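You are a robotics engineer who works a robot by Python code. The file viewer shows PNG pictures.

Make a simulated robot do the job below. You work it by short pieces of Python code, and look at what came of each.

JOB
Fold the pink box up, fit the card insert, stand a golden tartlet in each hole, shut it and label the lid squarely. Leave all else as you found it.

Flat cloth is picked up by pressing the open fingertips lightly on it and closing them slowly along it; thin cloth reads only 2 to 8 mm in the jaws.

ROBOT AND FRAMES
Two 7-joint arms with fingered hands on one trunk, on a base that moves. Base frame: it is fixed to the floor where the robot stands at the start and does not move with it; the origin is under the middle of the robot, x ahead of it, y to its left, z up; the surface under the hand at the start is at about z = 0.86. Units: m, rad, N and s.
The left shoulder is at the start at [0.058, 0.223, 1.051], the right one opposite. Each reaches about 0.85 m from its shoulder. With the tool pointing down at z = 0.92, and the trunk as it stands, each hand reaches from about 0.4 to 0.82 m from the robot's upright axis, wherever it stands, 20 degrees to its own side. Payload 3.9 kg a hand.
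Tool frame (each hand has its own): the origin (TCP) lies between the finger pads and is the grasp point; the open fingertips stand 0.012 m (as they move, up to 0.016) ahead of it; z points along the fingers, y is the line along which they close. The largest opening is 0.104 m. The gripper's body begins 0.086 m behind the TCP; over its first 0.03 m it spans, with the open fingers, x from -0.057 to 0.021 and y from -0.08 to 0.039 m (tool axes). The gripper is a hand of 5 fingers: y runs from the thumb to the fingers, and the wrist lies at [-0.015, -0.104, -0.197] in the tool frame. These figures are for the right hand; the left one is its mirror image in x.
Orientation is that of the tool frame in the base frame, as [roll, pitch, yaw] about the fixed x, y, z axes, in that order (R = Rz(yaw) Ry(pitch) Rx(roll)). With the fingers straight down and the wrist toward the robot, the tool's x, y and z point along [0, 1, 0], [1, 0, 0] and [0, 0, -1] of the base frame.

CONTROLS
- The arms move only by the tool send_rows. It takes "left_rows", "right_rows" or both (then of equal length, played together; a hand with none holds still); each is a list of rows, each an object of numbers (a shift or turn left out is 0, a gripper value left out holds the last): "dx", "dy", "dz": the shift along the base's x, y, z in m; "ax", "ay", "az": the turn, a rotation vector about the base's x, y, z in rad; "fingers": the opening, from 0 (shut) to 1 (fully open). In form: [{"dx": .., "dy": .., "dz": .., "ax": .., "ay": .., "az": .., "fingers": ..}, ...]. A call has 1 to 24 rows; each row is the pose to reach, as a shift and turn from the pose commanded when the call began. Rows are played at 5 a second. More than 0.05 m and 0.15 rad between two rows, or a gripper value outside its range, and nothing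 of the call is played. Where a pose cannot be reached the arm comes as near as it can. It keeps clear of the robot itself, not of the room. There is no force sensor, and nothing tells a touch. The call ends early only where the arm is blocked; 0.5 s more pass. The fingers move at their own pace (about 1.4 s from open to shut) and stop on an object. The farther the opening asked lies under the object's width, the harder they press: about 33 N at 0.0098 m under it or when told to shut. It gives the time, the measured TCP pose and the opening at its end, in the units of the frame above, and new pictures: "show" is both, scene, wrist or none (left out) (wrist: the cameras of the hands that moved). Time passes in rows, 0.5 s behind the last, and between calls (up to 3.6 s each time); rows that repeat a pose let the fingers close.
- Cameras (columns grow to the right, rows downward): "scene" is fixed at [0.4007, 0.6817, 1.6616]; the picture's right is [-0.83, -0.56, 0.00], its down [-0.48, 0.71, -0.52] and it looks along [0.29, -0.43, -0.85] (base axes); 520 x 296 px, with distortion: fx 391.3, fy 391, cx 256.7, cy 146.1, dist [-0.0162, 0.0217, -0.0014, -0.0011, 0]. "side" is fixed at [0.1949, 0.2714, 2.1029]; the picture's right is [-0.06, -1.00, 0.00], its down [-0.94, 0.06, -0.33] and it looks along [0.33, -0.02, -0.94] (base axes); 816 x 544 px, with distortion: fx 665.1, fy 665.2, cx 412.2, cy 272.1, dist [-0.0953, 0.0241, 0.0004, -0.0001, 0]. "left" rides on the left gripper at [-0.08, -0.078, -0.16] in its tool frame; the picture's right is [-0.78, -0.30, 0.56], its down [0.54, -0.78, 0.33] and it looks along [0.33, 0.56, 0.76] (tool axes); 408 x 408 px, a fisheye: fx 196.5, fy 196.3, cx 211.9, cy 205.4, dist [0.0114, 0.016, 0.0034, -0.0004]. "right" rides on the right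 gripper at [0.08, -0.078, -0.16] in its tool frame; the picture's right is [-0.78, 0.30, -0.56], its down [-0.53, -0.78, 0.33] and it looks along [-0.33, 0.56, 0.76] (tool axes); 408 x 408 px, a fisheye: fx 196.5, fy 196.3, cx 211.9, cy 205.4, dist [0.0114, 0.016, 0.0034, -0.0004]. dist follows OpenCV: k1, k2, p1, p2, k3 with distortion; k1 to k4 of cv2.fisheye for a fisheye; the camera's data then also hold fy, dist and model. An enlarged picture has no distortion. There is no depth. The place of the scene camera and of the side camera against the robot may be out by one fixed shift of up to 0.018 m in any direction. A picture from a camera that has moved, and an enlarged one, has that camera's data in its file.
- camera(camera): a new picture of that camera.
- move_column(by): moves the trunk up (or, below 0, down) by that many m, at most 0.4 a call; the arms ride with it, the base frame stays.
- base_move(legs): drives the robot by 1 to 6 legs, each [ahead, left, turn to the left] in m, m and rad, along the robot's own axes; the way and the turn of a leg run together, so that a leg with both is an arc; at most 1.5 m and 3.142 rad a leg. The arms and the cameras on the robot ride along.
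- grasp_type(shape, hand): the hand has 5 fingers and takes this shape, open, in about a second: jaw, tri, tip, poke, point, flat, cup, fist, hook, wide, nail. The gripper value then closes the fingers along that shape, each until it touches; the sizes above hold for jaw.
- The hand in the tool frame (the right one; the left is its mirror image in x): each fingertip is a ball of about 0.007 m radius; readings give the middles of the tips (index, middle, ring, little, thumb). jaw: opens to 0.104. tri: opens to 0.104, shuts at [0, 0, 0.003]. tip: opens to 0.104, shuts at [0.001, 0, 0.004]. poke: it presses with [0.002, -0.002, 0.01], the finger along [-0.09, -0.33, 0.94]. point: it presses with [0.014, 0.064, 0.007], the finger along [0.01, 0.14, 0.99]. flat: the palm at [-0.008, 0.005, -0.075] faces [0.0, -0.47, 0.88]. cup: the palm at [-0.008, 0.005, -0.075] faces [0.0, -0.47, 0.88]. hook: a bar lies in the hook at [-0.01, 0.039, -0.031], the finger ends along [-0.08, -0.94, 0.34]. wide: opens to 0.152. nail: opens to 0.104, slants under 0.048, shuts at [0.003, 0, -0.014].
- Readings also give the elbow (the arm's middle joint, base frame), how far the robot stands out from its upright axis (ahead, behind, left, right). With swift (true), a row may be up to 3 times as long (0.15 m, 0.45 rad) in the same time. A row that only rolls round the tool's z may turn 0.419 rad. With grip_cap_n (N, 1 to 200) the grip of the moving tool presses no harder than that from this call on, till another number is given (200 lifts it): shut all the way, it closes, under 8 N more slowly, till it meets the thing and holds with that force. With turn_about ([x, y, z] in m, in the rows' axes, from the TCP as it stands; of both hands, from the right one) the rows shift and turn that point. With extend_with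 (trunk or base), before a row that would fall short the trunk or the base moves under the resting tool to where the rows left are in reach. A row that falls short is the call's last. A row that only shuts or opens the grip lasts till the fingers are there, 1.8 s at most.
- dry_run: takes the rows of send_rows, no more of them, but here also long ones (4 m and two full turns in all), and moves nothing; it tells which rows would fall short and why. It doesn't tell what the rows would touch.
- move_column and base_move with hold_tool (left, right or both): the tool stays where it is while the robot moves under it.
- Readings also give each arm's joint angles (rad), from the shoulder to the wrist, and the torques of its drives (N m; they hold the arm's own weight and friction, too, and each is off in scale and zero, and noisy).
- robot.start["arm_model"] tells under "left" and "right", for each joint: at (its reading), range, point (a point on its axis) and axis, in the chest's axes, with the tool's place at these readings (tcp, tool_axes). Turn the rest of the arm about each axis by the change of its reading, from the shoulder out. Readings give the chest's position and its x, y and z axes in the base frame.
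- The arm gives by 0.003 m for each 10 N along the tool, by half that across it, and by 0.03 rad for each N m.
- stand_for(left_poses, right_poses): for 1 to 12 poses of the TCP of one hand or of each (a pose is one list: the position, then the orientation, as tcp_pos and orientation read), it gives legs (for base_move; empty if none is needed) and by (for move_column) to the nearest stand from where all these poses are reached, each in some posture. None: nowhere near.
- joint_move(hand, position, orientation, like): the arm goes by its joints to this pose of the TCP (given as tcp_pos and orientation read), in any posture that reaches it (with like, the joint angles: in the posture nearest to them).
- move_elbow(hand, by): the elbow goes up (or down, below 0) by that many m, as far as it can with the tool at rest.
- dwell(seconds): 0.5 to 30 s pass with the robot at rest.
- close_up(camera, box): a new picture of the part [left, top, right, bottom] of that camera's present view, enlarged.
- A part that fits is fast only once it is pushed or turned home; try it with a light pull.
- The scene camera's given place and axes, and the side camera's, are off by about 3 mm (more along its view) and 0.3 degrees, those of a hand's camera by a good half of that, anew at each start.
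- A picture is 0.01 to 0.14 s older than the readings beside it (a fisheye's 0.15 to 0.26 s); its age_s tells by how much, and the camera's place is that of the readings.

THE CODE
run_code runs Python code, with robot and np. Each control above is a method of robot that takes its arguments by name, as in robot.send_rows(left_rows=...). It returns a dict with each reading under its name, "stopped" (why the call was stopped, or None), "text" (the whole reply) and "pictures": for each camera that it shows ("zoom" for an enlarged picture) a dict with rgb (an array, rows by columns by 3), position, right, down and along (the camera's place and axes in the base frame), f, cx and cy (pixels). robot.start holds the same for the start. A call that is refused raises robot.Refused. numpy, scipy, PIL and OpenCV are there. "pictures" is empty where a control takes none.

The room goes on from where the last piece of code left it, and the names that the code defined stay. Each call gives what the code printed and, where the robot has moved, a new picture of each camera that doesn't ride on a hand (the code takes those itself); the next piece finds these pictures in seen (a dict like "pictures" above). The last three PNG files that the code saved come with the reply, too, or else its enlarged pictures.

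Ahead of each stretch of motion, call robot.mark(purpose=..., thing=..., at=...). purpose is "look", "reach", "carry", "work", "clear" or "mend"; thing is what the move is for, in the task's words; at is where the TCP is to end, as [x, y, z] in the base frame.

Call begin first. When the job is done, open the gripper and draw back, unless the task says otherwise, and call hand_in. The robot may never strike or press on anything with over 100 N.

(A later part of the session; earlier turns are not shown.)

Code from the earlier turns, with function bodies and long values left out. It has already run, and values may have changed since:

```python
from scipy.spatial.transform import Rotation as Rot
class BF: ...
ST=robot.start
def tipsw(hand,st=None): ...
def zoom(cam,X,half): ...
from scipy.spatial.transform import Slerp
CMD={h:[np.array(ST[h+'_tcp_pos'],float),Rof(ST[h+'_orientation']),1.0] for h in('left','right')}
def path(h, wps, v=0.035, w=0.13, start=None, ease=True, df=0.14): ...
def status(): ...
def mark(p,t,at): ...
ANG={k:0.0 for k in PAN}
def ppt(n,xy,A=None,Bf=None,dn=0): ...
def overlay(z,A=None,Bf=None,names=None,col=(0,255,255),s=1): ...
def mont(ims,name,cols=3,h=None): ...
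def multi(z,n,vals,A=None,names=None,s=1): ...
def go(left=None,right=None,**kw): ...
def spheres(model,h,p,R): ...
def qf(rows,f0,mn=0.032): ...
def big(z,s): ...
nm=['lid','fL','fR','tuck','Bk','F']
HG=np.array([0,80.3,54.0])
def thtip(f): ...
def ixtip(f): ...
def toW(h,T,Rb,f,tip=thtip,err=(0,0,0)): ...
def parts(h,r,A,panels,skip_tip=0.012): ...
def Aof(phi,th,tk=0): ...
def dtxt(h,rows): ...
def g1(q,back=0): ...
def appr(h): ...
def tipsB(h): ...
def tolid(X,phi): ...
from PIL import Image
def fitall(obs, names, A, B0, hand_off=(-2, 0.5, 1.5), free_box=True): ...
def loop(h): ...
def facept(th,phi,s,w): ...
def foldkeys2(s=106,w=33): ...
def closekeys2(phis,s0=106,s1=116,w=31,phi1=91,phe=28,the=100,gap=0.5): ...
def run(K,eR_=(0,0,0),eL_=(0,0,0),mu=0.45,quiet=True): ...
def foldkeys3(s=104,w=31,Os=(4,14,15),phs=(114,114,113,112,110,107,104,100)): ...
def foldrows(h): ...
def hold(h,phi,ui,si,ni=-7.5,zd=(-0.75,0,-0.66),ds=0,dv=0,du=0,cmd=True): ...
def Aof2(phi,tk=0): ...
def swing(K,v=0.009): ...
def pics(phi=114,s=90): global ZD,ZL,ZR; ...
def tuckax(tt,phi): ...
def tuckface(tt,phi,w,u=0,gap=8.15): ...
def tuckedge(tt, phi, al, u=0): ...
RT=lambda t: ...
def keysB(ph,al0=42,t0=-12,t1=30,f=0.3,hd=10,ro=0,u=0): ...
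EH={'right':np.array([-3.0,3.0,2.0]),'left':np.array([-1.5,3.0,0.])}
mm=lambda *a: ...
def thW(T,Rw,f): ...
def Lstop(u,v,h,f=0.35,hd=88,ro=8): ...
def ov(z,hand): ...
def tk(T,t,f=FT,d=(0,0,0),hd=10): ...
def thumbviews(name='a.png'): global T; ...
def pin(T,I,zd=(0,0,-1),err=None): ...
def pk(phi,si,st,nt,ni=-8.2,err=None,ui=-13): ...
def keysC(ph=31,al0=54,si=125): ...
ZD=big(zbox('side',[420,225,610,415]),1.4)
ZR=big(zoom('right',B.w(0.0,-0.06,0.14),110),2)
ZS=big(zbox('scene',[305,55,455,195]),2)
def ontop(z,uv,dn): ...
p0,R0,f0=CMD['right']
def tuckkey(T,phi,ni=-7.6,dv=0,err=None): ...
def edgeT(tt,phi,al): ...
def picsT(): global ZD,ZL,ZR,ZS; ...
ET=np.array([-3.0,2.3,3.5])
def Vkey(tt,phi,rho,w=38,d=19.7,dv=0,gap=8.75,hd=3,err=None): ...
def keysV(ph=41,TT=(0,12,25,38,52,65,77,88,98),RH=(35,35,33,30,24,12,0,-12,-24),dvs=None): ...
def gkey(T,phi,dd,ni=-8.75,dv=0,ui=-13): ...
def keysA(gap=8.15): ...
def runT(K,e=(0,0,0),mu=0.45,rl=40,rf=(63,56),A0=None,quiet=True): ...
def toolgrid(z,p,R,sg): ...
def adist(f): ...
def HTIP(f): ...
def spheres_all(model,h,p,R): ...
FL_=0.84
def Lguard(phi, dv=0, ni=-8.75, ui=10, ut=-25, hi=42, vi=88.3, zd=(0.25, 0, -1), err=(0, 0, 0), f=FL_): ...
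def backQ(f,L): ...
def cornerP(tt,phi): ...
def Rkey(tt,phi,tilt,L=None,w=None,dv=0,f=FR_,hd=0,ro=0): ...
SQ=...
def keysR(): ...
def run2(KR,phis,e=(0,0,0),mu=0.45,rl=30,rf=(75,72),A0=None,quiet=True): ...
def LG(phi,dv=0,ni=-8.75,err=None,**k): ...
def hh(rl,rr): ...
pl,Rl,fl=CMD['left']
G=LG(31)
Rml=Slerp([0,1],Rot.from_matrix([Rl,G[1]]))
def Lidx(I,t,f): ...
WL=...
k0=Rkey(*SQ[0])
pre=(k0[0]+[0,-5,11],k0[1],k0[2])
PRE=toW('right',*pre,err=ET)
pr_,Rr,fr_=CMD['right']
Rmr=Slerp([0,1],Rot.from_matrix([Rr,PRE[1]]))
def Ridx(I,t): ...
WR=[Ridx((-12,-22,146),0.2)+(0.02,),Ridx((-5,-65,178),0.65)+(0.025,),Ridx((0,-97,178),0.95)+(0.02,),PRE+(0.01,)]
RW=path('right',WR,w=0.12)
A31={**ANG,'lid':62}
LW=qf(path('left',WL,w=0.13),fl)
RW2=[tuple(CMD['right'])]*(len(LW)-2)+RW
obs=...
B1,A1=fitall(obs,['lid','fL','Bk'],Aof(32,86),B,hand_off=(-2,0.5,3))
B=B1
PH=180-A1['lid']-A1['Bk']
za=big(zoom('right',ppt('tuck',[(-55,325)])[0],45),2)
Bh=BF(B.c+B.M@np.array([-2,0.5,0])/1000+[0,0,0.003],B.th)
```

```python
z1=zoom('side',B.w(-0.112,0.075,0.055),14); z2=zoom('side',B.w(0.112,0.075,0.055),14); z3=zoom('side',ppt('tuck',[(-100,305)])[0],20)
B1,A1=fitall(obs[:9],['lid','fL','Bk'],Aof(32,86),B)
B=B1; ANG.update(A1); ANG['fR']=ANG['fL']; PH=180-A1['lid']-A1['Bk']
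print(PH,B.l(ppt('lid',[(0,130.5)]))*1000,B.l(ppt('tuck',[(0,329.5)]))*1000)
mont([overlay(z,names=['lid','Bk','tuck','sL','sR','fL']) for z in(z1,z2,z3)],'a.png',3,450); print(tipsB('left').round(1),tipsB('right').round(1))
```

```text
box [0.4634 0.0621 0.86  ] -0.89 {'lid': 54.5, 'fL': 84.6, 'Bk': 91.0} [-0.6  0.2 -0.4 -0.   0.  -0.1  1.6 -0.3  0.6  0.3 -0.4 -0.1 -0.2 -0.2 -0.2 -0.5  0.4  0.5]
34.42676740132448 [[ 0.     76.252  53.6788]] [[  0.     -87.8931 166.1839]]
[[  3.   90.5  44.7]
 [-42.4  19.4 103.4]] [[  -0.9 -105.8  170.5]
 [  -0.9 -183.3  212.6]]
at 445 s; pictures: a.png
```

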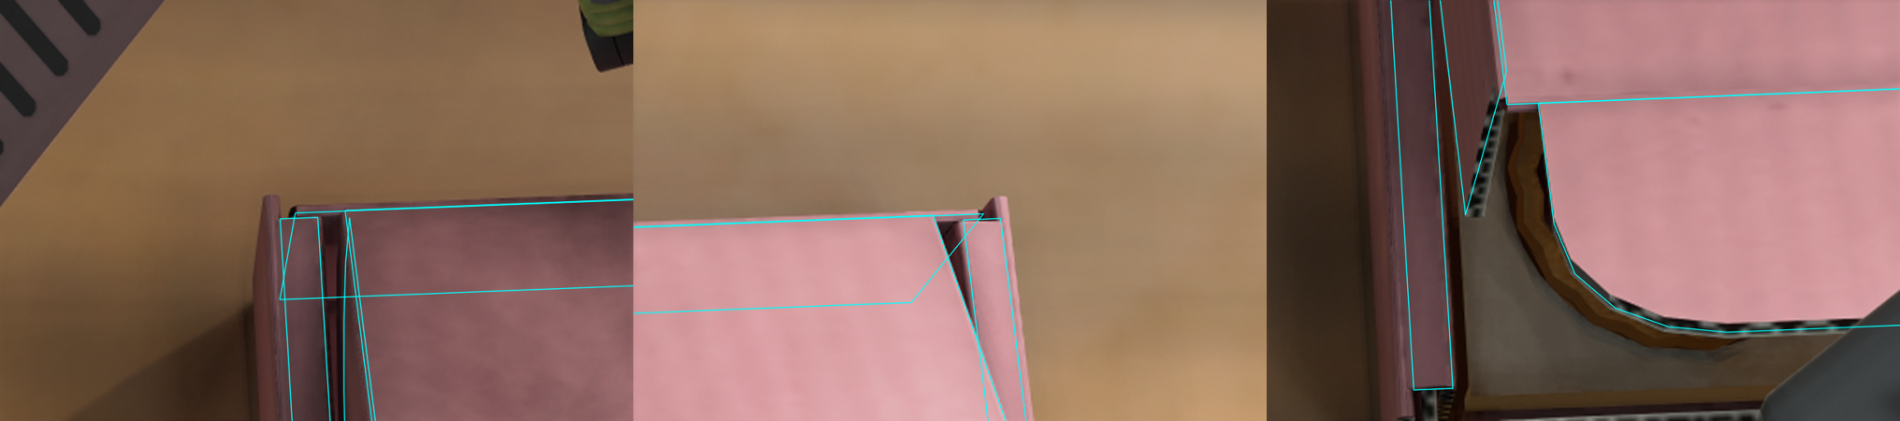

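```python
ET=np.array([-2.5,3.0,4.5])
SQ=[(0,32.8,-28,7,None,0),(12,32.5,-25,7,None,1),(26,32.5,-20,7,None,2),(42,32.5,-13,7,None,3),(58,32.5,-5,6,None,4)]
K=[toW('right',*Rkey(*q),err=ET) for q in SQ]
print((B.M.T@(K[0][0]-CMD['right'][0])*1000).round(1))
rows=path('right',[k+(0.007,) for k in K],w=0.09); print(len(rows))
mark('work','tuck flap of the lid',rows[-1][0]); go(None,rows)
picsT(); print(tipsB('right').round(1),tipsB('left').round(1))
```

```text
[ 0.3  8.7 -4.7]
13
left tcp [0.5243 0.0839 0.938 ] err mm [1.6 1.5 2. ] rot [ 0.  -0.9  0.4] w 0.0873 elbow [0.3526, 0.3731, 1.0895] q [1.85, 0.183, -1.515, 0.902, 2.054, -1.48, 0.531]
right tcp [0.3224 0.0671 0.9862] err mm [-4.7  0.4  0.4] rot [-0.  -0.3 -0. ] w 0.0696 elbow [0.2852, -0.245, 1.2045] q [2.276, 0.475, -1.501, 2.281, 1.588, -1.641, 1.82]
t 447.7 chest [-0.0101, 0.1096, 1.0555]
[[  -2.5 -103.7  118.6]
 [  -3.1 -186.1  126.5]] [[  1.9  98.9  45. ]
 [-44.4  21.6 104.3]]
at 448 s; pictures: scene, side, a.png, b.png, c.png
```

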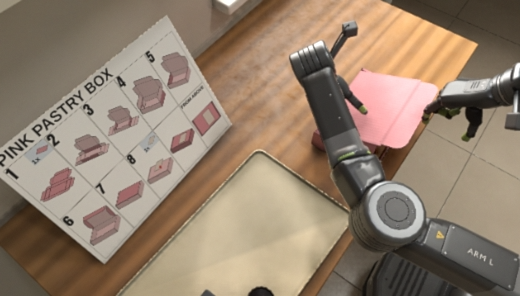

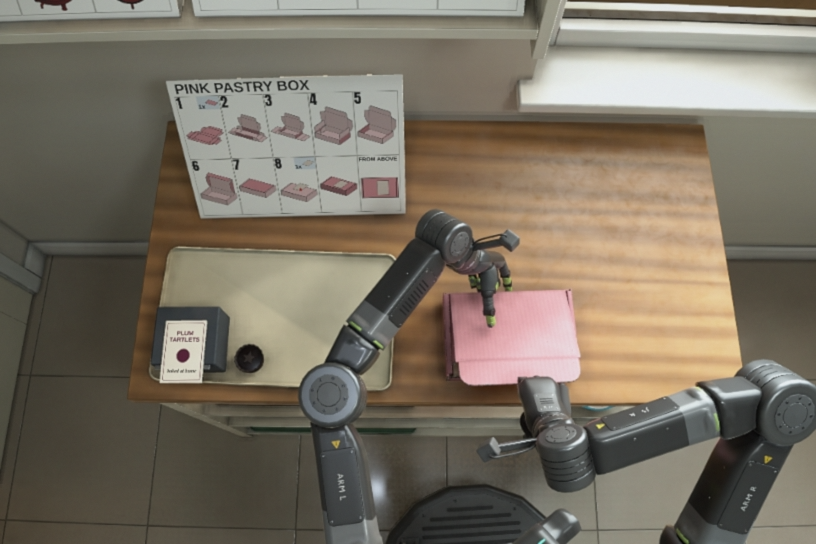

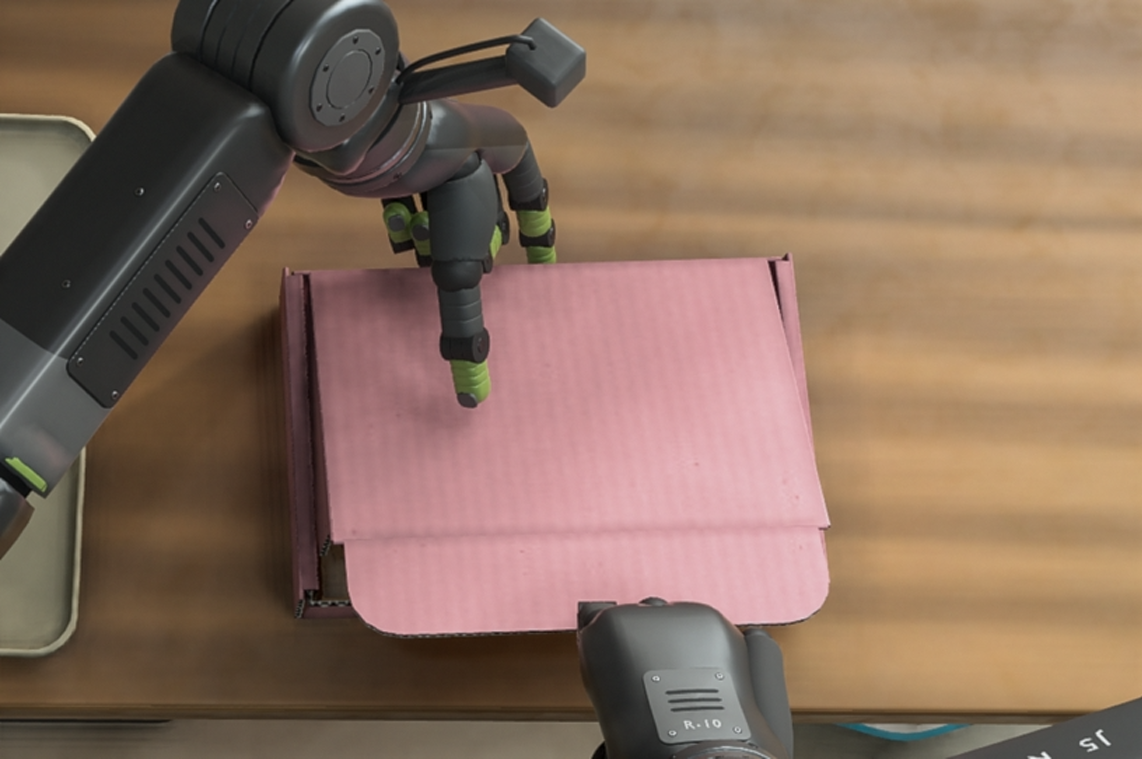

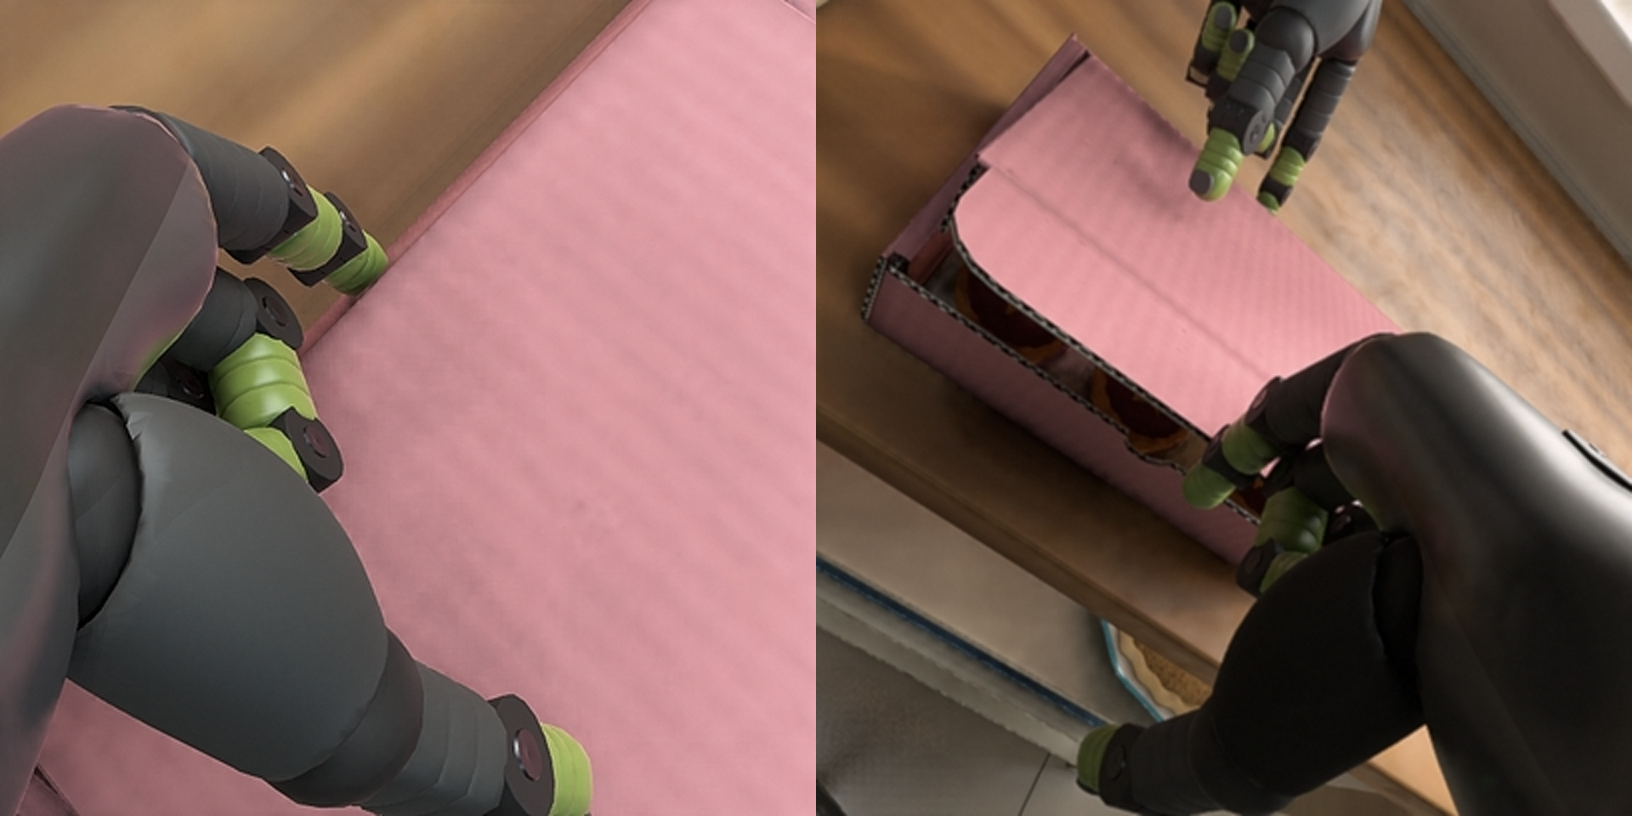

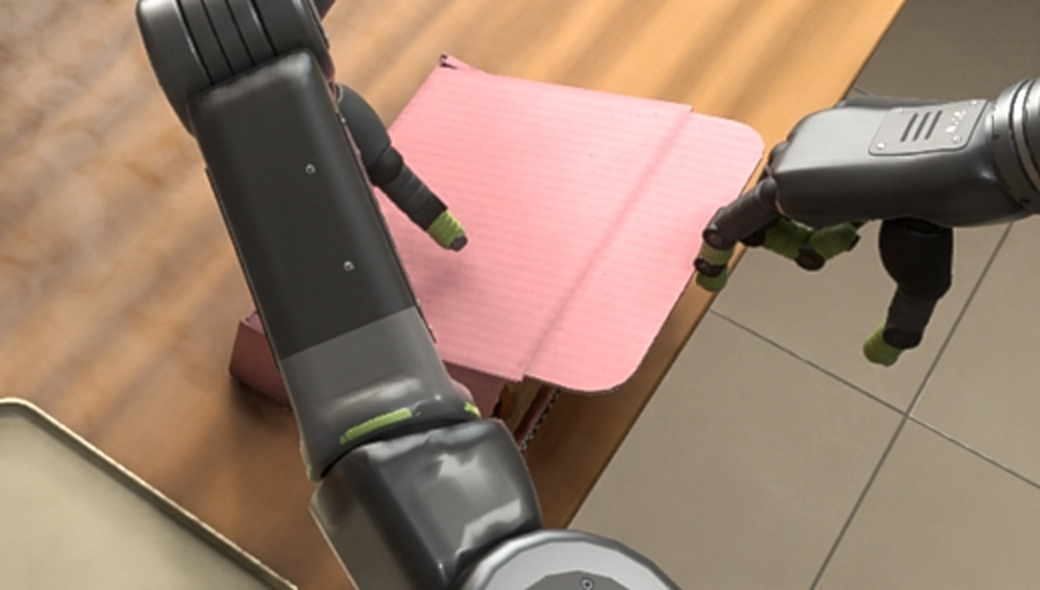

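```python
obs=[(ZD,'B',(-112.3,75,55.5),(304,275),0),(ZD,'B',(112.3,75,55.5),(777,260),0),(ZD,'B',(-112.3,-75,55.5),(319,590),0),
(ZD,'lid',(-108.5,282.5),(331,543),0),(ZD,'lid',(108.5,282.5),(830,526),0),(ZD,'lid',(-108.5,130.5),(309,271),0),(ZD,'lid',(108.5,130.5),(768,257),0),(ZS,'lid',(108.5,282.5),(694,105),0),
(ZD,'tuck',(-82,329.5),(398,635),0),(ZR,'lid',(-108.5,282.5),(977-816,154),1),(ZR,'tuck',(-104,307),(953-816,213),1),(ZR,'tuck',(-82,329.5),(992-816,283),1),(ZS,'tuck',(-104,307),(575,391),0)]
B1,A1=fitall(obs,['lid','tuck','Bk'],{**ANG,'lid':67,'tuck':15},BF(B.c+[0.013,0,0],B.th),hand_off=(-2,0.5,3))
B=B1; ANG.update(A1); PH=180-A1['lid']-A1['Bk']
print(PH,B.l(ppt('lid',[(0,130.5)]))*1000,B.l(ppt('tuck',[(0,329.5)]))*1000)
mont([overlay(ZD,names=nm+['sL','sR']),overlay(ZS,names=nm),overlay(ZR,names=nm)],'a.png',3,560); print(tipsB('left').round(1),tipsB('right').round(1))
print(ST['left_fingertips'],ST['right_fingertips'],ixtip(FL_),ixtip(f0)); print(ST['left_joint torques'],ST['right_joint torques'])
```

```text
box [0.4785 0.062  0.86  ] -1.38 {'lid': 67.6, 'tuck': 4.5, 'Bk': 90.8} [-0.6 -0.  -0.6  0.3  0.  -0.1  1.1 -0.  -0.3  0.6  0.7  0.8 -0.7  0.9 -1.   2.   2.3  1.5  0.7 -0.5  1.9 -5.3  1.5  0.8 -2.1  0.8]
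21.58791333790674 [[ 0.     76.6084 53.6303]] [[   0.     -109.615   123.3614]]
[[  1.4  83.9  45. ]
 [-44.3   6.2 104.3]] [[  -1.3 -118.7  118.6]
 [  -1.2 -201.2  126.5]]
[[0.0001, 0.0563, 0.0021], [0.0087, -0.0043, -0.048], [0.0252, -0.0073, -0.0546], [0.036, -0.0096, -0.0618], [0.0003, -0.0516, 0.0036]] [[-0.0003, 0.0379, 0.0045], [-0.0092, -0.0042, -0.0474], [-0.0247, -0.0073, -0.0547], [-0.0359, -0.0083, -0.0615], [0.0002, -0.0449, 0.0034]] [ 0.    50.428  3.   ] [ 0.    43.617  3.   ]
[17.1, -0.14, 4.88, 1.65, 1.76, -1.42, -0.22] [10.91, 0.82, 3.11, -3.98, -2.22, -0.73, 0.26]
at 448 s; pictures: a.png
```

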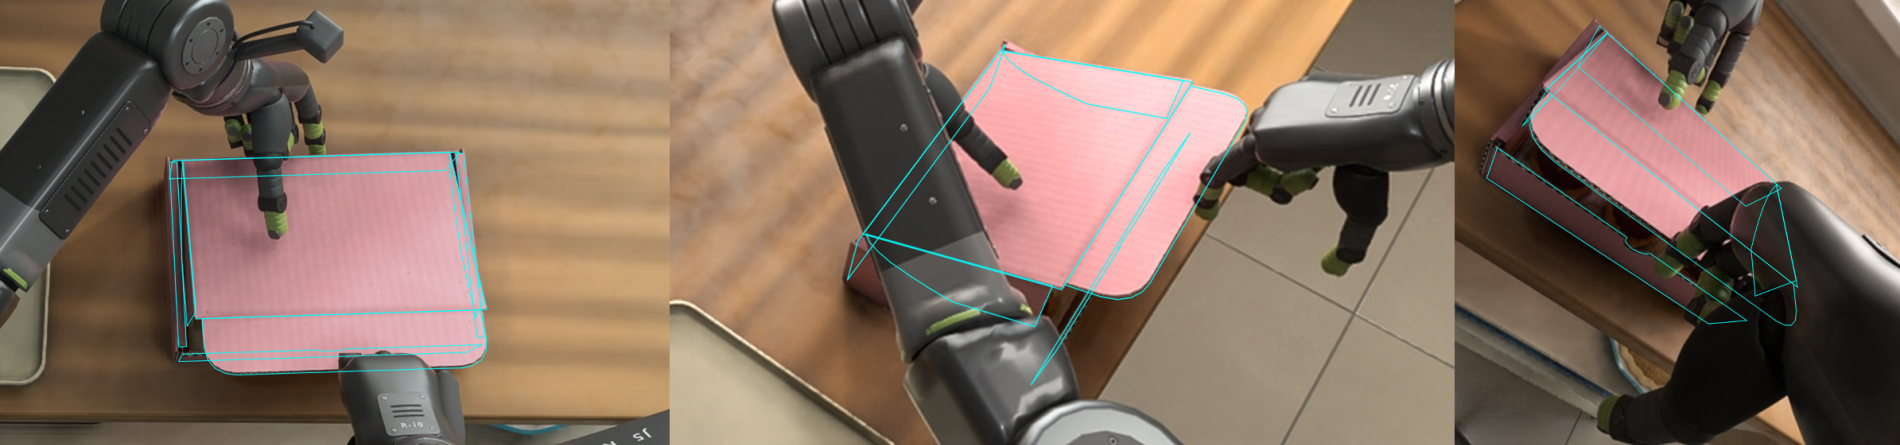

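```python
zs1=big(zoom('scene',ppt('tuck',[(100,295)])[0],22),1.5); zs2=big(zoom('scene',ppt('tuck',[(-100,295)])[0],22),1.5); zr=big(zoom('right',ppt('tuck',[(-100,295)])[0],30),2)
mont([multi(z,'tuck',[-6,4,14],names=['tuck','lid']) for z in(zs1,zs2)],'a.png',2,520)
zi=big(zoom('scene',tipsw('right')[0]+[0,0,0.01],16),1.5); zi2=big(zoom('right',tipsw('right')[0]+[0,0,0.01],25),2)
mont([zs1,zs2,zr,zi,zi2],'b.png',3,440)
```

```text
at 448 s; pictures: a.png, b.png
```

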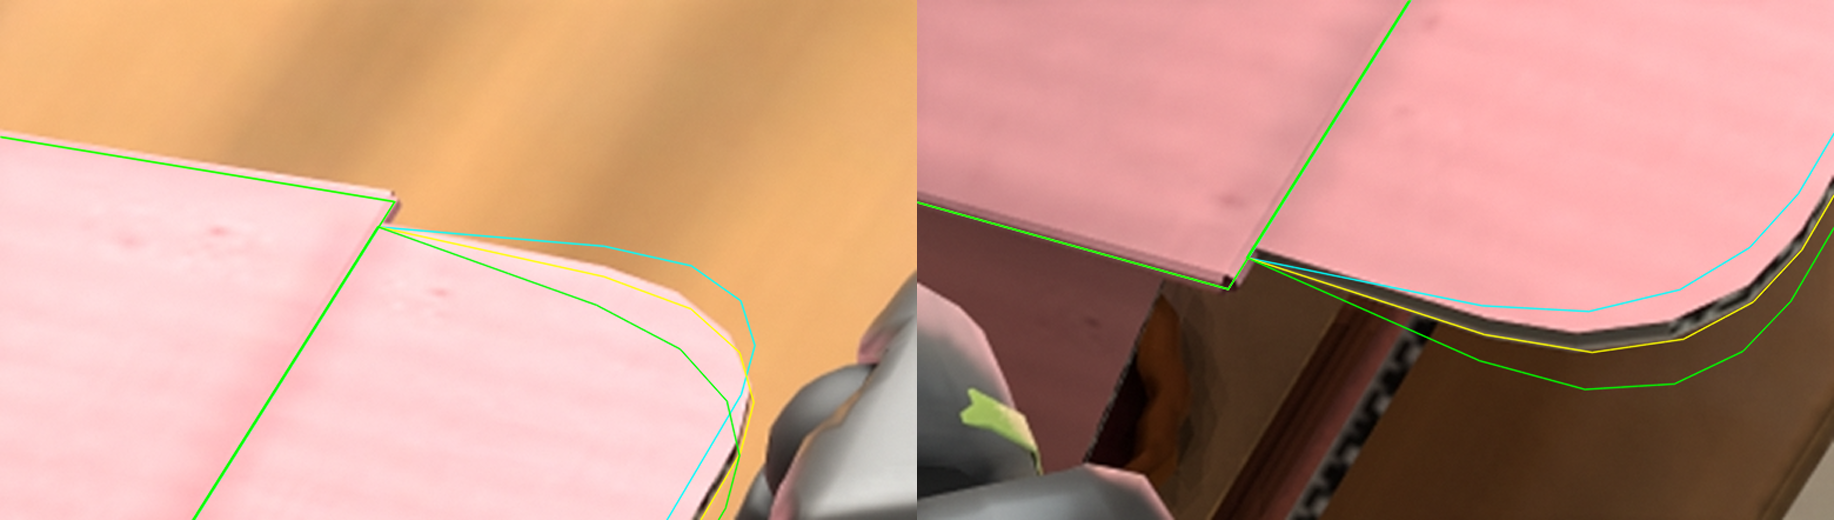

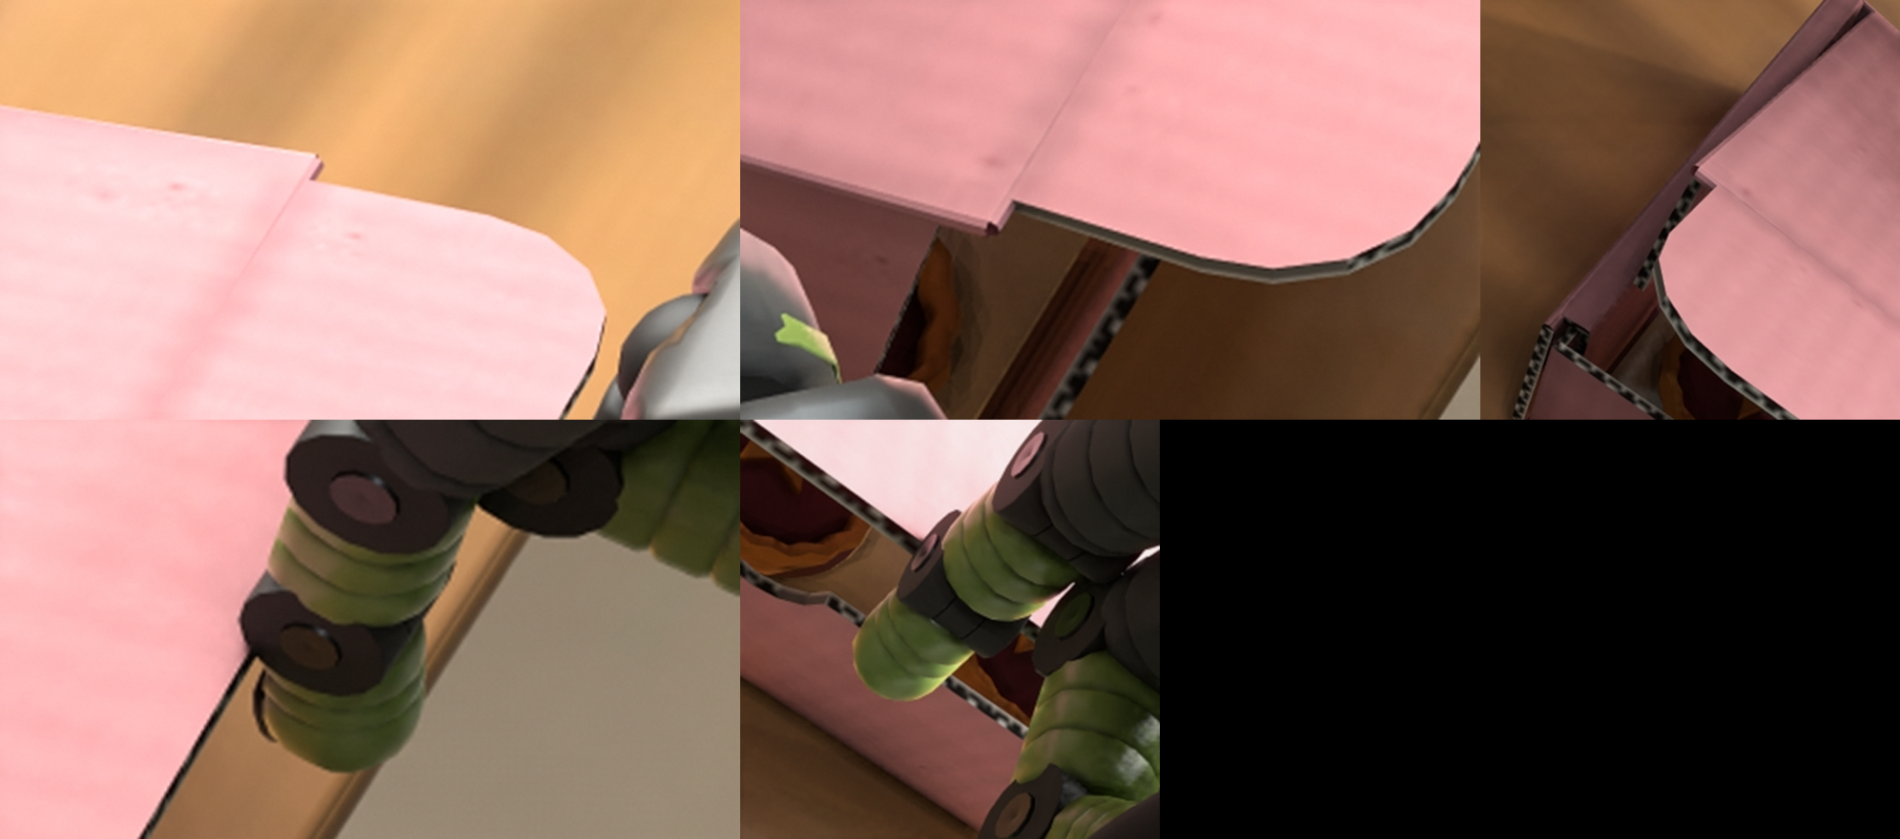

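```python
import inspect
print(ANG)
print(B.c,B.th)
print(CMD)
picsT()
```

```text
{'base': 0.0, 'F': 86, 'Bk': np.float64(90.76496626021653), 'eFR': 90, 'eFL': 90, 'eBR': 90, 'eBL': 90, 'lid': np.float64(67.64712040187673), 'fR': np.float64(84.61844534147133), 'fL': np.float64(84.61844534147133), 'tuck': np.float64(4.489222590918834), 'oR': 90, 'sR': 90, 'iR': 90, 'oL': 90, 'sL': 90, 'iL': 90, 'sl1': 0.0, 'sl2': 0.0, 'sl3': 0.0, 'sl4': 0.0}
[0.4785 0.062  0.86  ] -0.02412666636618733
{'left': [array([0.5227, 0.0824, 0.936 ]), array([[ 0.1664,  0.6884, -0.706 ],
       [ 0.8633, -0.4476, -0.233 ],
       [-0.4764, -0.5707, -0.6688]]), 0.84], 'right': [array([0.3271, 0.0667, 0.9858]), array([[ 0.0155,  0.9961, -0.0871],
       [ 0.9999, -0.0154,  0.0013],
       [ 0.    , -0.0872, -0.9962]]), 0.7082586645506109]}
at 448 s; pictures: a.png, b.png, c.png
```

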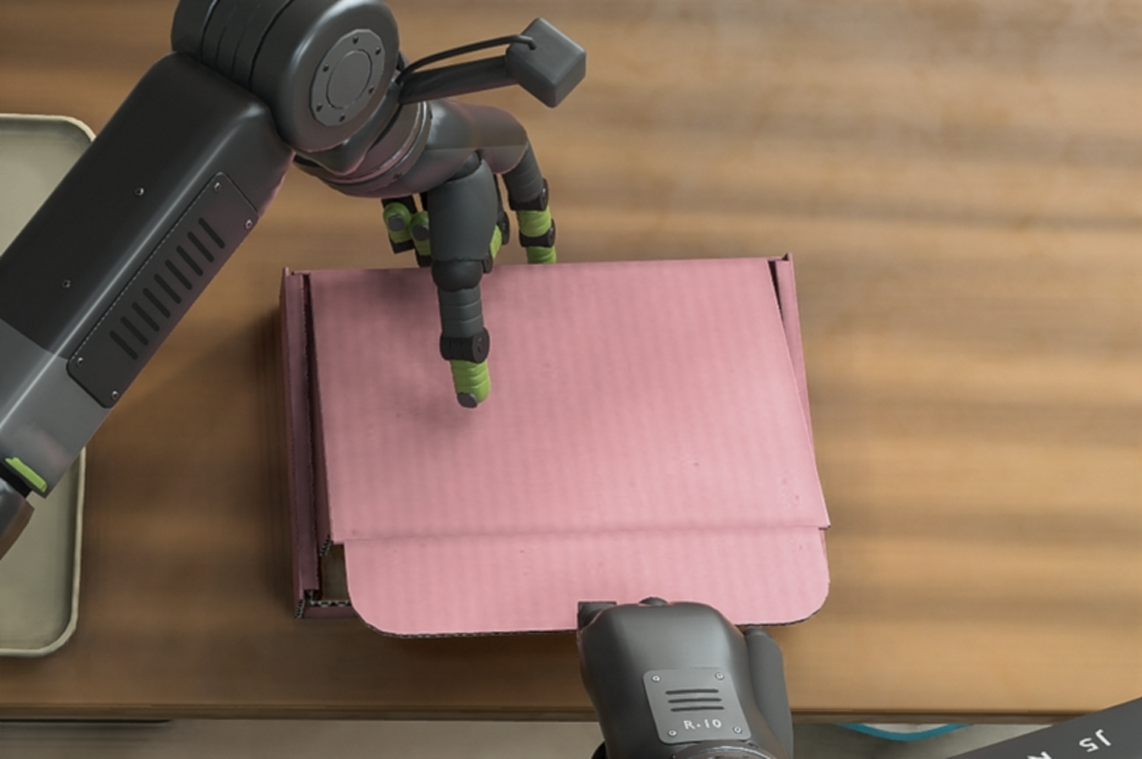

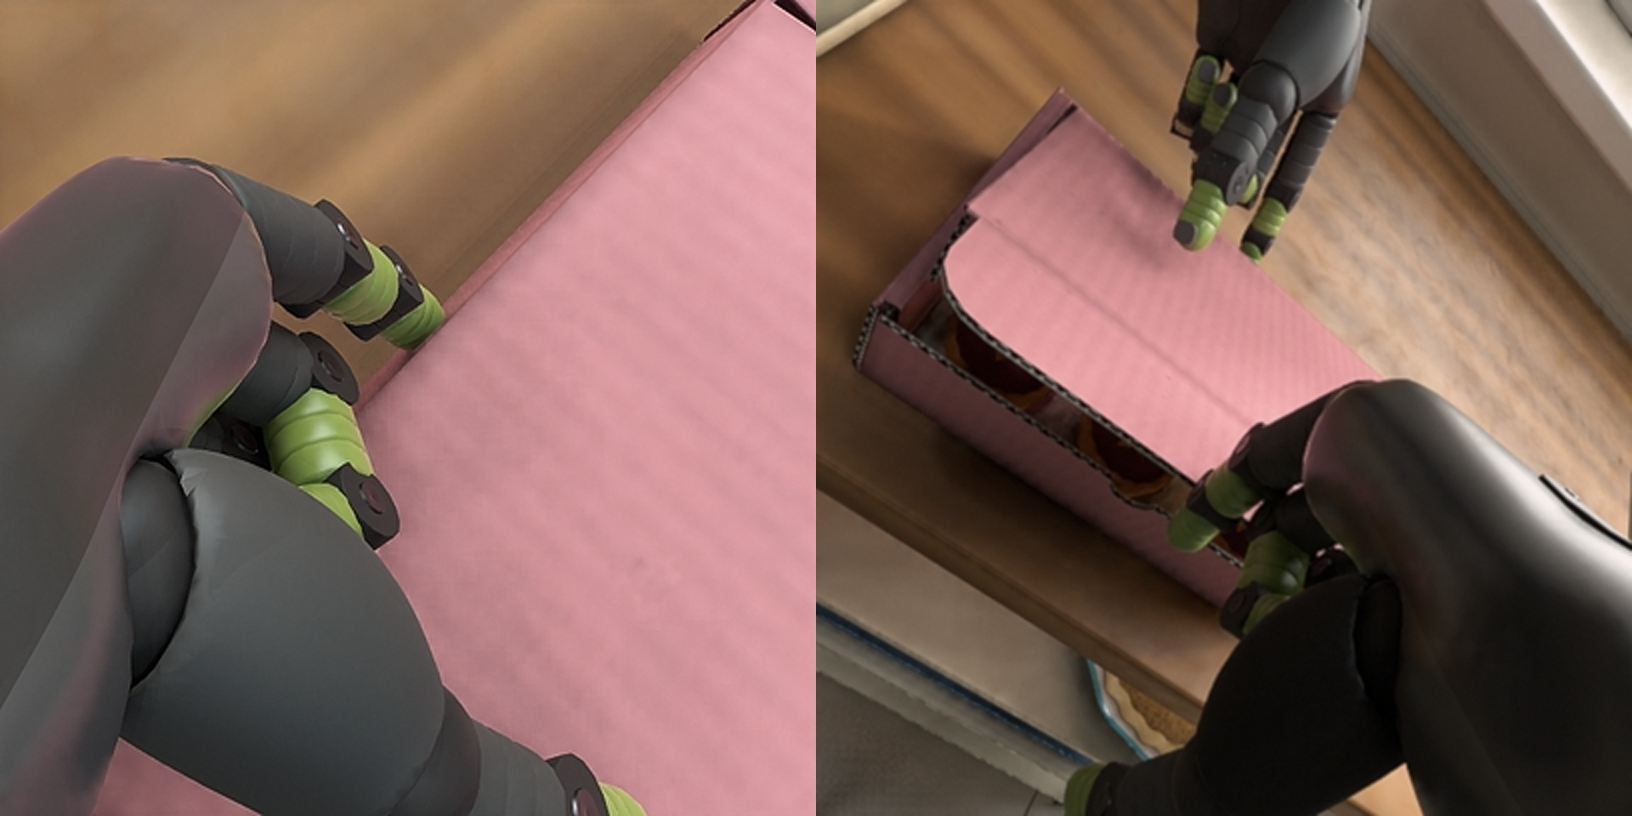

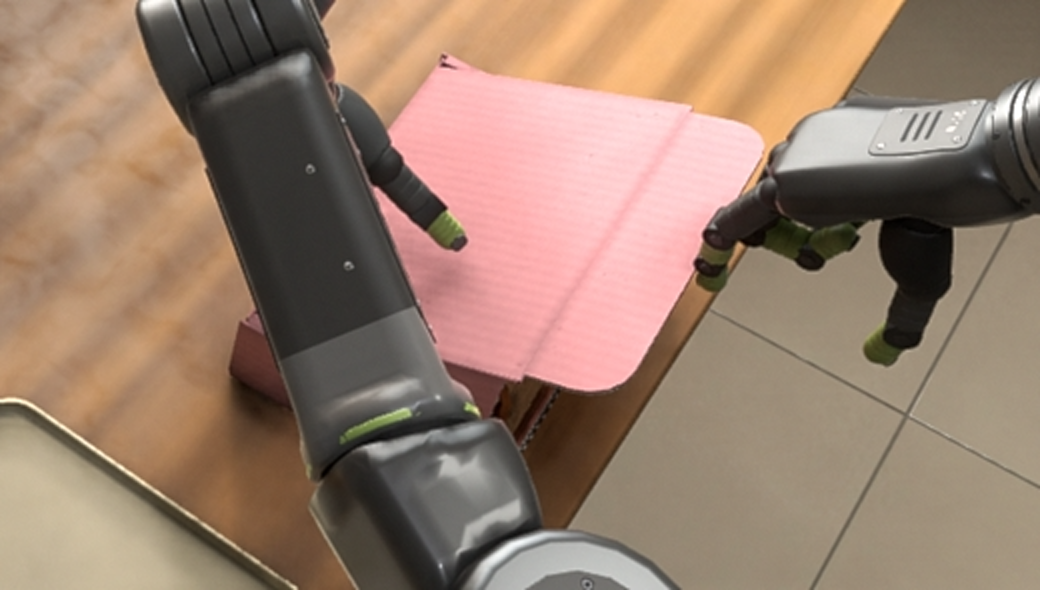

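```python
f=CMD['right'][2]
H_=HTIP(f); print(H_)
print(tipsB('right'),tipsB('left'))
print(status())
print(HG, ET, EH)
print(Rkey(58,32.5,-5,6,None,4))
X=B.w(*mm(0,-112,123)) if hasattr(B,'w') else None
print([a for a in dir(B) if not a.startswith('_')])
print({k:(v if not hasattr(v,'shape') else v.shape) for k,v in ST.items() if k not in('pictures','text')})
```

```text
[('palm', [(5, 18, -88, 17), (3, -55, -138, 20)]), ('palm', [(-17, 20, -90, 17), (-15, -55, -138, 24)]), ('palm', [(-40, 14, -92, 17), (-32, -55, -138, 20)]), ('wrist', [(-15, -62, -142, 36), (-15, -104, -197, 48)]), ('cam', [(80, -78, -165, 22), (80, -79, -166, 22)]), ('cam', [(80, -80, -170, 10), (15, -80, -165, 8)]), ('index', [(8, 28, -78, 9), (4, np.float64(48.43362213950689), np.float64(-35.079652612760306), 8.3), (1.5, np.float64(49.35102430571112), np.float64(-11.400369965157196), 7.8), (0, 43.61697295726659, 3, 7.3)]), ('curl', [(-11, 32, -80, 9), (-11, 33, -36, 8), (-10, 7, -32, 7.2), (-9, -3.6, -45, 6.3)]), ('curl', [(-28, 28, -80, 9), (-27, 30, -41, 8), (-26, 4, -38, 7.2), (-25, -7, -52, 6.3)]), ('curl', [(-44, 22, -84, 8), (-40, 20, -48, 7.5), (-37, -8, -54, 6)]), ('thumb', [(3, -27.41651732910122, -85, 18), (1, -41.24955198730367, -52, 13), (0, -44.95691462646161, -27, 9.5), (0, -45.664277265619546, -12, 9), (0, -43.97532122435646, 2.5, 7)])]
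[[  -1.3402 -118.725   118.626 ]
 [  -1.1535 -201.1612  126.4708]] [[  1.3765  83.894   44.9716]
 [-44.2648   6.1893 104.3311]]
left tcp [0.5243 0.0839 0.938 ] err mm [1.6 1.5 2. ] rot [ 0.  -0.9  0.4] w 0.0873 elbow [0.3526, 0.3731, 1.0895] q [1.85, 0.183, -1.515, 0.902, 2.054, -1.48, 0.531]
right tcp [0.3224 0.0671 0.9862] err mm [-4.7  0.4  0.4] rot [-0.  -0.3 -0. ] w 0.0696 elbow [0.2852, -0.245, 1.2045] q [2.276, 0.475, -1.501, 2.281, 1.588, -1.641, 1.82]
t 447.7 chest [-0.0101, 0.1096, 1.0555]
None
[ 0.  80.3 54. ] [-2.5  3.   4.5] {'right': array([-3.,  3.,  2.]), 'left': array([-1.5,  3. ,  1.5])}
(array([   0.    , -183.4241,  122.6174]), array([[-1.    ,  0.    ,  0.    ],
       [ 0.    ,  0.9962, -0.0872],
       [ 0.    , -0.0872, -0.9962]]), 0.7082586645506109)
['M', 'c', 'l', 'set', 'th', 'u', 'v', 'w']
{'stopped': None, 't': 447.7, 'left_tcp_pos': [0.5243, 0.0839, 0.938], 'left_orientation': [-2.452, 0.493, 1.38], 'left_width': 0.0873, 'left_shape': 'tip', 'left_fingertips': [[0.0001, 0.0563, 0.0021], [0.0087, -0.0043, -0.048], [0.0252, -0.0073, -0.0546], [0.036, -0.0096, -0.0618], [0.0003, -0.0516, 0.0036]], 'left_joint angles': [1.85, 0.183, -1.515, 0.902, 2.054, -1.48, 0.531], 'left_joint torques': [17.1, -0.14, 4.88, 1.65, 1.76, -1.42, -0.22], 'left_elbow': [0.3526, 0.3731, 1.0895], 'right_tcp_pos': [0.3224, 0.0671, 0.9862], 'right_orientation': [-3.06, 0.0, 1.555], 'right_width': 0.0696, 'right_shape': 'tip', 'right_fingertips': [[-0.0003, 0.0379, 0.0045], [-0.0092, -0.0042, -0.0474], [-0.0247, -0.0073, -0.0547], [-0.0359, -0.0083, -0.0615], [0.0002, -0.0449, 0.0034]], 'right_joint angles': [2.276, 0.475, -1.501, 2.281, 1.588, -1.641, 1.82], 'right_joint torques': [10.91, 0.82, 3.11, -3.98, -2.22, -0.73, 0.26], 'right_elbow': [0.2852, -0.245, 1.2045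], 'trunk travel left (down, up)': [-0.173, 0.218], 'robot x, y, heading': [-0.032, 0.1085, -0.0], 'stands out': [0.678, 0.424, 0.332, 0.416], 'chest position': [-0.0101, 0.1096, 1.0555], 'chest axes': [[0.9853, 0.0011, -0.1706], [-0.0011, 1.0, 0.0002], [0.1706, 0.0, 0.9853]], 'arm_model': {'left': {'at': [0.88279, 1.87274, -0.38729, 2.00783, 1.72561, -1.16675, 0.33598], 'range': [[-1.15192, 2.96706], [-0.40143, 2.56563], [-2.56563, 2.56563], [0.03491, 2.51327], [-2.86234, 2.86234], [-2.00713, 2.00713], [-3.00197, 3.00197]], 'point': [[0.039, 0.1511, 0.0008], [0.0389, 0.2207, 0.001], [0.0163, 0.3144, 0.0197], [-0.0192, 0.5355, 0.0732], [0.0693, 0.5244, 0.1157], [0.2507, 0.4621, 0.1899], [0.2907, 0.4623, 0.1522]], 'axis': [[0.0004, -1.0, -0.0022], [0.6343, -0.0015, 0.7731], [0.2302, -0.9543, -0.1908], [0.4438, 0.2774, -0.8521], [-0.8821, 0.3029, -0.3608], [-0.2245, -0.9436, -0.2433], [-0.7276, -0.0037, 0.686]], 'slides': [False, False, False, False, False, False, False], 'tcp': [0.3869, 0.448, 0.013], 'tool_axes': [[-0.0017, 1.0, 0.0036], [0.9858, 0.0011, 0.1682], [0.1682, 0.0038, -0.9857]]}, 'right': {'at': [2.24362, 0.1508, -1.48353, 1.80223, -1.6907, 1.66487, -1.50151], 'range': [[-1.15192, 2.96706], [-0.40143, 2.56563], [-2.56563, 2.56563], [0.03491, 2.51327], [-2.86234, 2.86234], [-2.00713, 2.00713], [-3.00197, 3.00197]], 'point': [[0.0391, -0.1559, 0.0002], [0.0391, -0.2254, 0.0], [0.115, -0.2403, 0.0606], [0.2935, -0.2553, 0.2052], [0.2975, -0.1577, 0.2197], [0.2735, 0.0465, 0.2234], [0.3135, 0.0467, 0.1856]], 'axis': [[0.0004, -1.0, -0.0022], [0.6238, 0.002, -0.7816], [0.7727, -0.1513, 0.6164], [-0.6317, -0.0882, 0.7702], [-0.1167, 0.993, 0.018], [-0.6853, -0.0674, -0.7251], [0.7266, 0.0032, -0.687]], 'slides': [False, False, False, False, False, False, False], 'tcp':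 [0.4094, 0.0623, 0.0464], 'tool_axes': [[-0.0011, 1.0, 0.0036], [0.986, 0.0005, 0.1668], [0.1668, 0.0037, -0.986]]}}, "right joints allow a turn about the tool's z of": [2.094, -4.363], "left joints allow a turn about the tool's z of": [1.047, -1.047], 'right hand out of reach, approached as far as the arm can': 'row 14 (row 14: the arm is stretched; short by 0.005 m and 0.0 rad)'}
at 448 s; pictures: none, as the robot has not moved
```

```python
def fing2d(f):
    seg=[s for n,s in HTIP(f) if n=='index'][0]
    return np.array([[p[1],p[2],p[3]] for p in seg],float)
FG=fing2d(0.708)
def fpts(ball,tilt,FGl=None):
    FGl=FG if FGl is None else FGl
    t=np.radians(tilt); y=np.array([np.cos(t),np.sin(t)]); z=np.array([np.sin(t),-np.cos(t)])
    return np.array([ball+(p[0]-FGl[-1,0])*y+(p[1]-FGl[-1,1])*z for p in FGl]),FGl[:,2]
def segd(p,a,b):
    d=b-a; t=np.clip((p-a)@d/(d@d),0,1); return a+t*d,t
def sim2d(keys,M0=60.,kt=240.,mu=0.45,kR=1.1,kL=1.1,pre=9.0,Ml0=60.,kl=240.,rl=49.,th0=3.,steps=60,it=400,out=True,dtl=-4):
    # keys: (ball v,h commanded, tilt, thumb phi limit)
    Hh=np.array([76.5,53.7]); xb=0.; ph=np.radians(21.6); th=np.radians(th0); off=None
    ts={}; res=[]; kc=30.
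    def geo(xb,ph,th):
        h=Hh+[xb,0]; c=h+152*np.array([-np.cos(ph),np.sin(ph)]); e=c+46*np.array([-np.cos(ph-th),np.sin(ph-th)]); return h,c,e
    off=np.array([-pre/kR,0.5]); thmax=th
    cr=lambda a,b:a[0]*b[1]-a[1]*b[0]
    for k in range(len(keys)-1):
        k0=np.array(keys[k],float);k1=np.array(keys[k+1],float)
        for s in range(1,steps+1):
            kk=k0+(k1-k0)*s/steps
            for _ in range(it//steps*8):
                h,c,e=geo(xb,ph,th); P,r=fpts(kk[:2]+off,kk[2]+dtl)
                cons=[]
                best=None
                for i in (1,2):
                    q,t=segd(e,P[i],P[i+1]); rr=r[i]+(r[i+1]-r[i])*t; d=np.linalg.norm(e-q); pen=rr+1.15-d
                    if best is None or pen>best[0]: best=(pen,e,(e-q)/d,i+t,46)
                for i in (1,2,3):
                    q,t=segd(P[i],c,e); d=np.linalg.norm(q-P[i]); pen=r[i]+1.15-d
                    if pen>best[0]: best=(pen,q,(q-P[i])/d,i,46*t)
                if best[0]>0: cons.append(('f',)+best)
                W=np.array([-80.+xb,52.]); q,t=segd(W,c,e); d=np.linalg.norm(q-W)
                if d<2.6: cons.append(('w',2.6-d,q,(q-W)/d,0,46*t))
                Qp=0;Qt=0;Fx=0;Ff=np.zeros(2); new={}
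                for nm_,pen,p,n,a,w in cons:
                    N=kc*pen; tv=np.array([-n[1],n[0]])
                    # material points
                    def mp(xb,ph,th): 
                        h,c,e=geo(xb,ph,th); return c+(e-c)*w/46
                    other=(kk[:2]+off) if nm_=='f' else np.array([xb,0])
                    if nm_ in ts:
                        T0,st0,o0,tl0=ts[nm_]; dm=(p-mp(*st0))-(other-o0)
                        if nm_=='f':
                            dr=np.radians(kk[2]-tl0); rv=p-other; dm=dm-dr*np.array([-rv[1],rv[0]])
                        T=T0-kc*0.5*(dm@tv)
                    else: T=0
                    T=np.clip(T,-mu*N,mu*N); new[nm_]=(T,(xb,ph,th),other.copy(),kk[2])
                    F=N*n+T*tv
                    Qp+=-cr(p-h,F); Qt+=cr(p-c,F)
                    if nm_=='f': Fx+=F[0]; Ff-=F; info=(a,w,np.linalg.norm(F),np.degrees(np.arctan2(-F[1],F[0])),T/(mu*N))
                ts=new
                if 'f' not in new: info=(0,0,0,0,0)
                Qp+=kl*(np.radians(rl)-ph)
                if ph>np.radians(kk[3]): Qp-=1.5*75**2*(ph-np.radians(kk[3]))
                if ph<0: Qp-=1e5*ph
                Qt-=kt*th
                Fx-=max(0,kL*xb+pre)
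                dz=lambda q,m:np.sign(q)*max(0,abs(q)-m)
                ph+=dz(Qp,Ml0)/(kc*200**2*3.); th+=dz(Qt,M0)/(kc*46**2*3.); xb+=dz(Fx,1.0)/(kc*4)
                off+=(Ff-off*np.array([kR,3.]))/(kc*4)
            if s in (steps//2,steps):
                res.append((k+s/steps,np.degrees(ph),np.degrees(th),xb,e-[xb,0],info,P[-1]-[xb,0]))
                if out: print('%.1f phi %.1f th %.1f xb %.1f edge %.0f %.0f | seg %.2f w %.0f F %.1f dir %.0f slip %.2f ball %.0f %.0f'%(k+s/steps,np.degrees(ph),np.degrees(th),xb,e[0]-xb,e[1],*info,*(P[-1]-[xb,0])))
    return res
P,r=fpts(np.array([-118.7,118.6]),-9); print(P)
Hh=np.array([76.5,53.7]); ph=np.radians(21.6); c=Hh+152*np.array([-np.cos(ph),np.sin(ph)]); e=c+46*np.array([-np.cos(ph-0.05),np.sin(ph-0.05)]); print(c,e, segd(e,P[2],P[3]),np.linalg.norm(e-segd(e,P[2],P[3])[0]))
# commanded ball in present box frame
p,R,f=CMD['right']; print((B.l(p+R@ixtip(f)))*1000, ixtip(f))
```

```text
[[-121.4403  201.0437]
 [-107.976   155.4541]
 [-110.781   131.9244]
 [-118.7     118.6   ]]
[-64.826  109.6549] [-108.3886  124.4299] (array([-113.4481,  127.4368]), np.float64(0.3367922158155517)) 5.885536080598349
[ -375.1769 43036.4439 -6664.2786] [ 0.    43.617  3.   ]
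at 448 s; pictures: none, as the robot has not moved
```

```python
p,R,f=CMD['right']; bc=(B.l(p+R@ixtip(f)/1000))*1000; print(bc, bc-ET)
def arc(L,psi,H0=(76.5,53.7)): 
    return np.array([H0[0]-L*np.cos(np.radians(psi)),H0[1]+L*np.sin(np.radians(psi))])
def ballfor(E,tilt,t=0.34,gap=8.8):
    # ball centre such that the edge E lies on the back of the distal phalanx at fraction t
    P,r=fpts(np.zeros(2),tilt-4); q=P[2]+t*(P[3]-P[2]); d=P[3]-P[2]; d/=np.linalg.norm(d); n=np.array([-d[1],d[0]]); n*=np.sign(n[0])
    return E-q-n*gap
def key(L,psi,tilt,over,lim=28):
    b=ballfor(arc(L,psi),tilt); return (b[0]+over,b[1],tilt,lim)
L0=np.linalg.norm(e-Hh); ps0=np.degrees(np.arctan2(e[1]-Hh[1],Hh[0]-e[0])); print(L0,ps0)
K=[key(198,ps0,-5,8.2),key(198,ps0,-5,8.2),key(198,14,-2,8.2),key(198,7,2,8.2),key(198,0,5,8.2),key(196,-3.5,5,8.2),key(185,-1,6,8.2),key(170,3,9,9),key(155,6,12,10),key(145,8,15,12)]
print(np.round(K,1))
r_=sim2d(K)
```

```text
[  -1.3981 -108.2775  118.9851] [   1.1019 -111.2775  114.4851]
197.95586286180864 20.934556952169125
[[-113.   120.1   -5.    28. ]
 [-113.   120.1   -5.    28. ]
 [-120.    96.6   -2.    28. ]
 [-124.    72.     2.    28. ]
 [-125.2   47.2    5.    28. ]
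 [-122.8   35.3    5.    28. ]
 [-112.    43.8    6.    28. ]
 [ -95.6   55.3    9.    28. ]
 [ -78.6   62.1   12.    28. ]
 [ -65.6   65.5   15.    28. ]]
0.5 phi 21.8 th 3.0 xb -0.3 edge -108 125 | seg 2.39 w 46 F 9.0 dir 23 slip 0.31 ball -120 121
1.0 phi 21.8 th 3.0 xb -0.3 edge -108 125 | seg 2.39 w 46 F 9.0 dir 23 slip 0.31 ball -120 121
1.5 phi 19.7 th 8.7 xb -0.3 edge -112 114 | seg 2.39 w 46 F 9.2 dir 24 slip 0.19 ball -124 110
2.0 phi 17.8 th 15.2 xb -0.7 edge -114 102 | seg 2.38 w 46 F 8.2 dir 22 slip 0.22 ball -126 98
2.5 phi 15.8 th 21.7 xb -1.0 edge -116 90 | seg 2.38 w 46 F 7.5 dir 20 slip 0.23 ball -127 85
3.0 phi 13.5 th 26.5 xb -1.6 edge -116 79 | seg 2.33 w 46 F 6.7 dir 18 slip 0.22 ball -128 73
3.5 phi 11.0 th 31.1 xb -2.1 edge -116 67 | seg 2.31 w 46 F 6.2 dir 16 slip 0.23 ball -128 60
4.0 phi 8.6 th 34.7 xb -2.5 edge -115 56 | seg 2.22 w 46 F 5.6 dir 15 slip 0.21 ball -128 48
4.5 phi 7.1 th 36.5 xb -2.4 edge -114 50 | seg 2.22 w 46 F 5.9 dir 12 slip 0.33 ball -127 42
5.0 phi 5.7 th 38.4 xb -2.2 edge -113 44 | seg 2.22 w 46 F 5.9 dir 11 slip 0.40 ball -126 36
5.5 phi 6.5 th 38.8 xb -0.8 edge -113 46 | seg 2.34 w 46 F 9.0 dir 1 slip 0.78 ball -125 40
6.0 phi 8.2 th 44.3 xb 0.7 edge -111 48 | seg 2.49 w 46 F 9.7 dir -0 slip 0.81 ball -122 44
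6.5 phi 11.0 th 54.7 xb 1.9 edge -106 51 | seg 2.73 w 46 F 10.0 dir -1 slip 0.77 ball -115 49
7.0 phi 14.2 th 67.2 xb 1.9 edge -99 54 | seg 2.90 w 46 F 9.9 dir -0 slip 0.67 ball -107 55
7.5 phi 17.2 th 79.5 xb 1.9 edge -90 58 | seg 2.90 w 46 F 10.0 dir 1 slip 0.55 ball -98 59
8.0 phi 19.7 th 90.2 xb 2.1 edge -82 62 | seg 2.90 w 46 F 10.2 dir 3 slip 0.42 ball -90 62
8.5 phi 21.2 th 97.2 xb 2.4 edge -76 64 | seg 2.00 w 32 F 11.2 dir 10 slip 0.16 ball -85 64
9.0 phi 22.2 th 99.7 xb 4.0 edge -74 66 | seg 2.00 w 32 F 14.2 dir 11 slip 0.07 ball -82 66
at 448 s; pictures: none, as the robot has not moved
```

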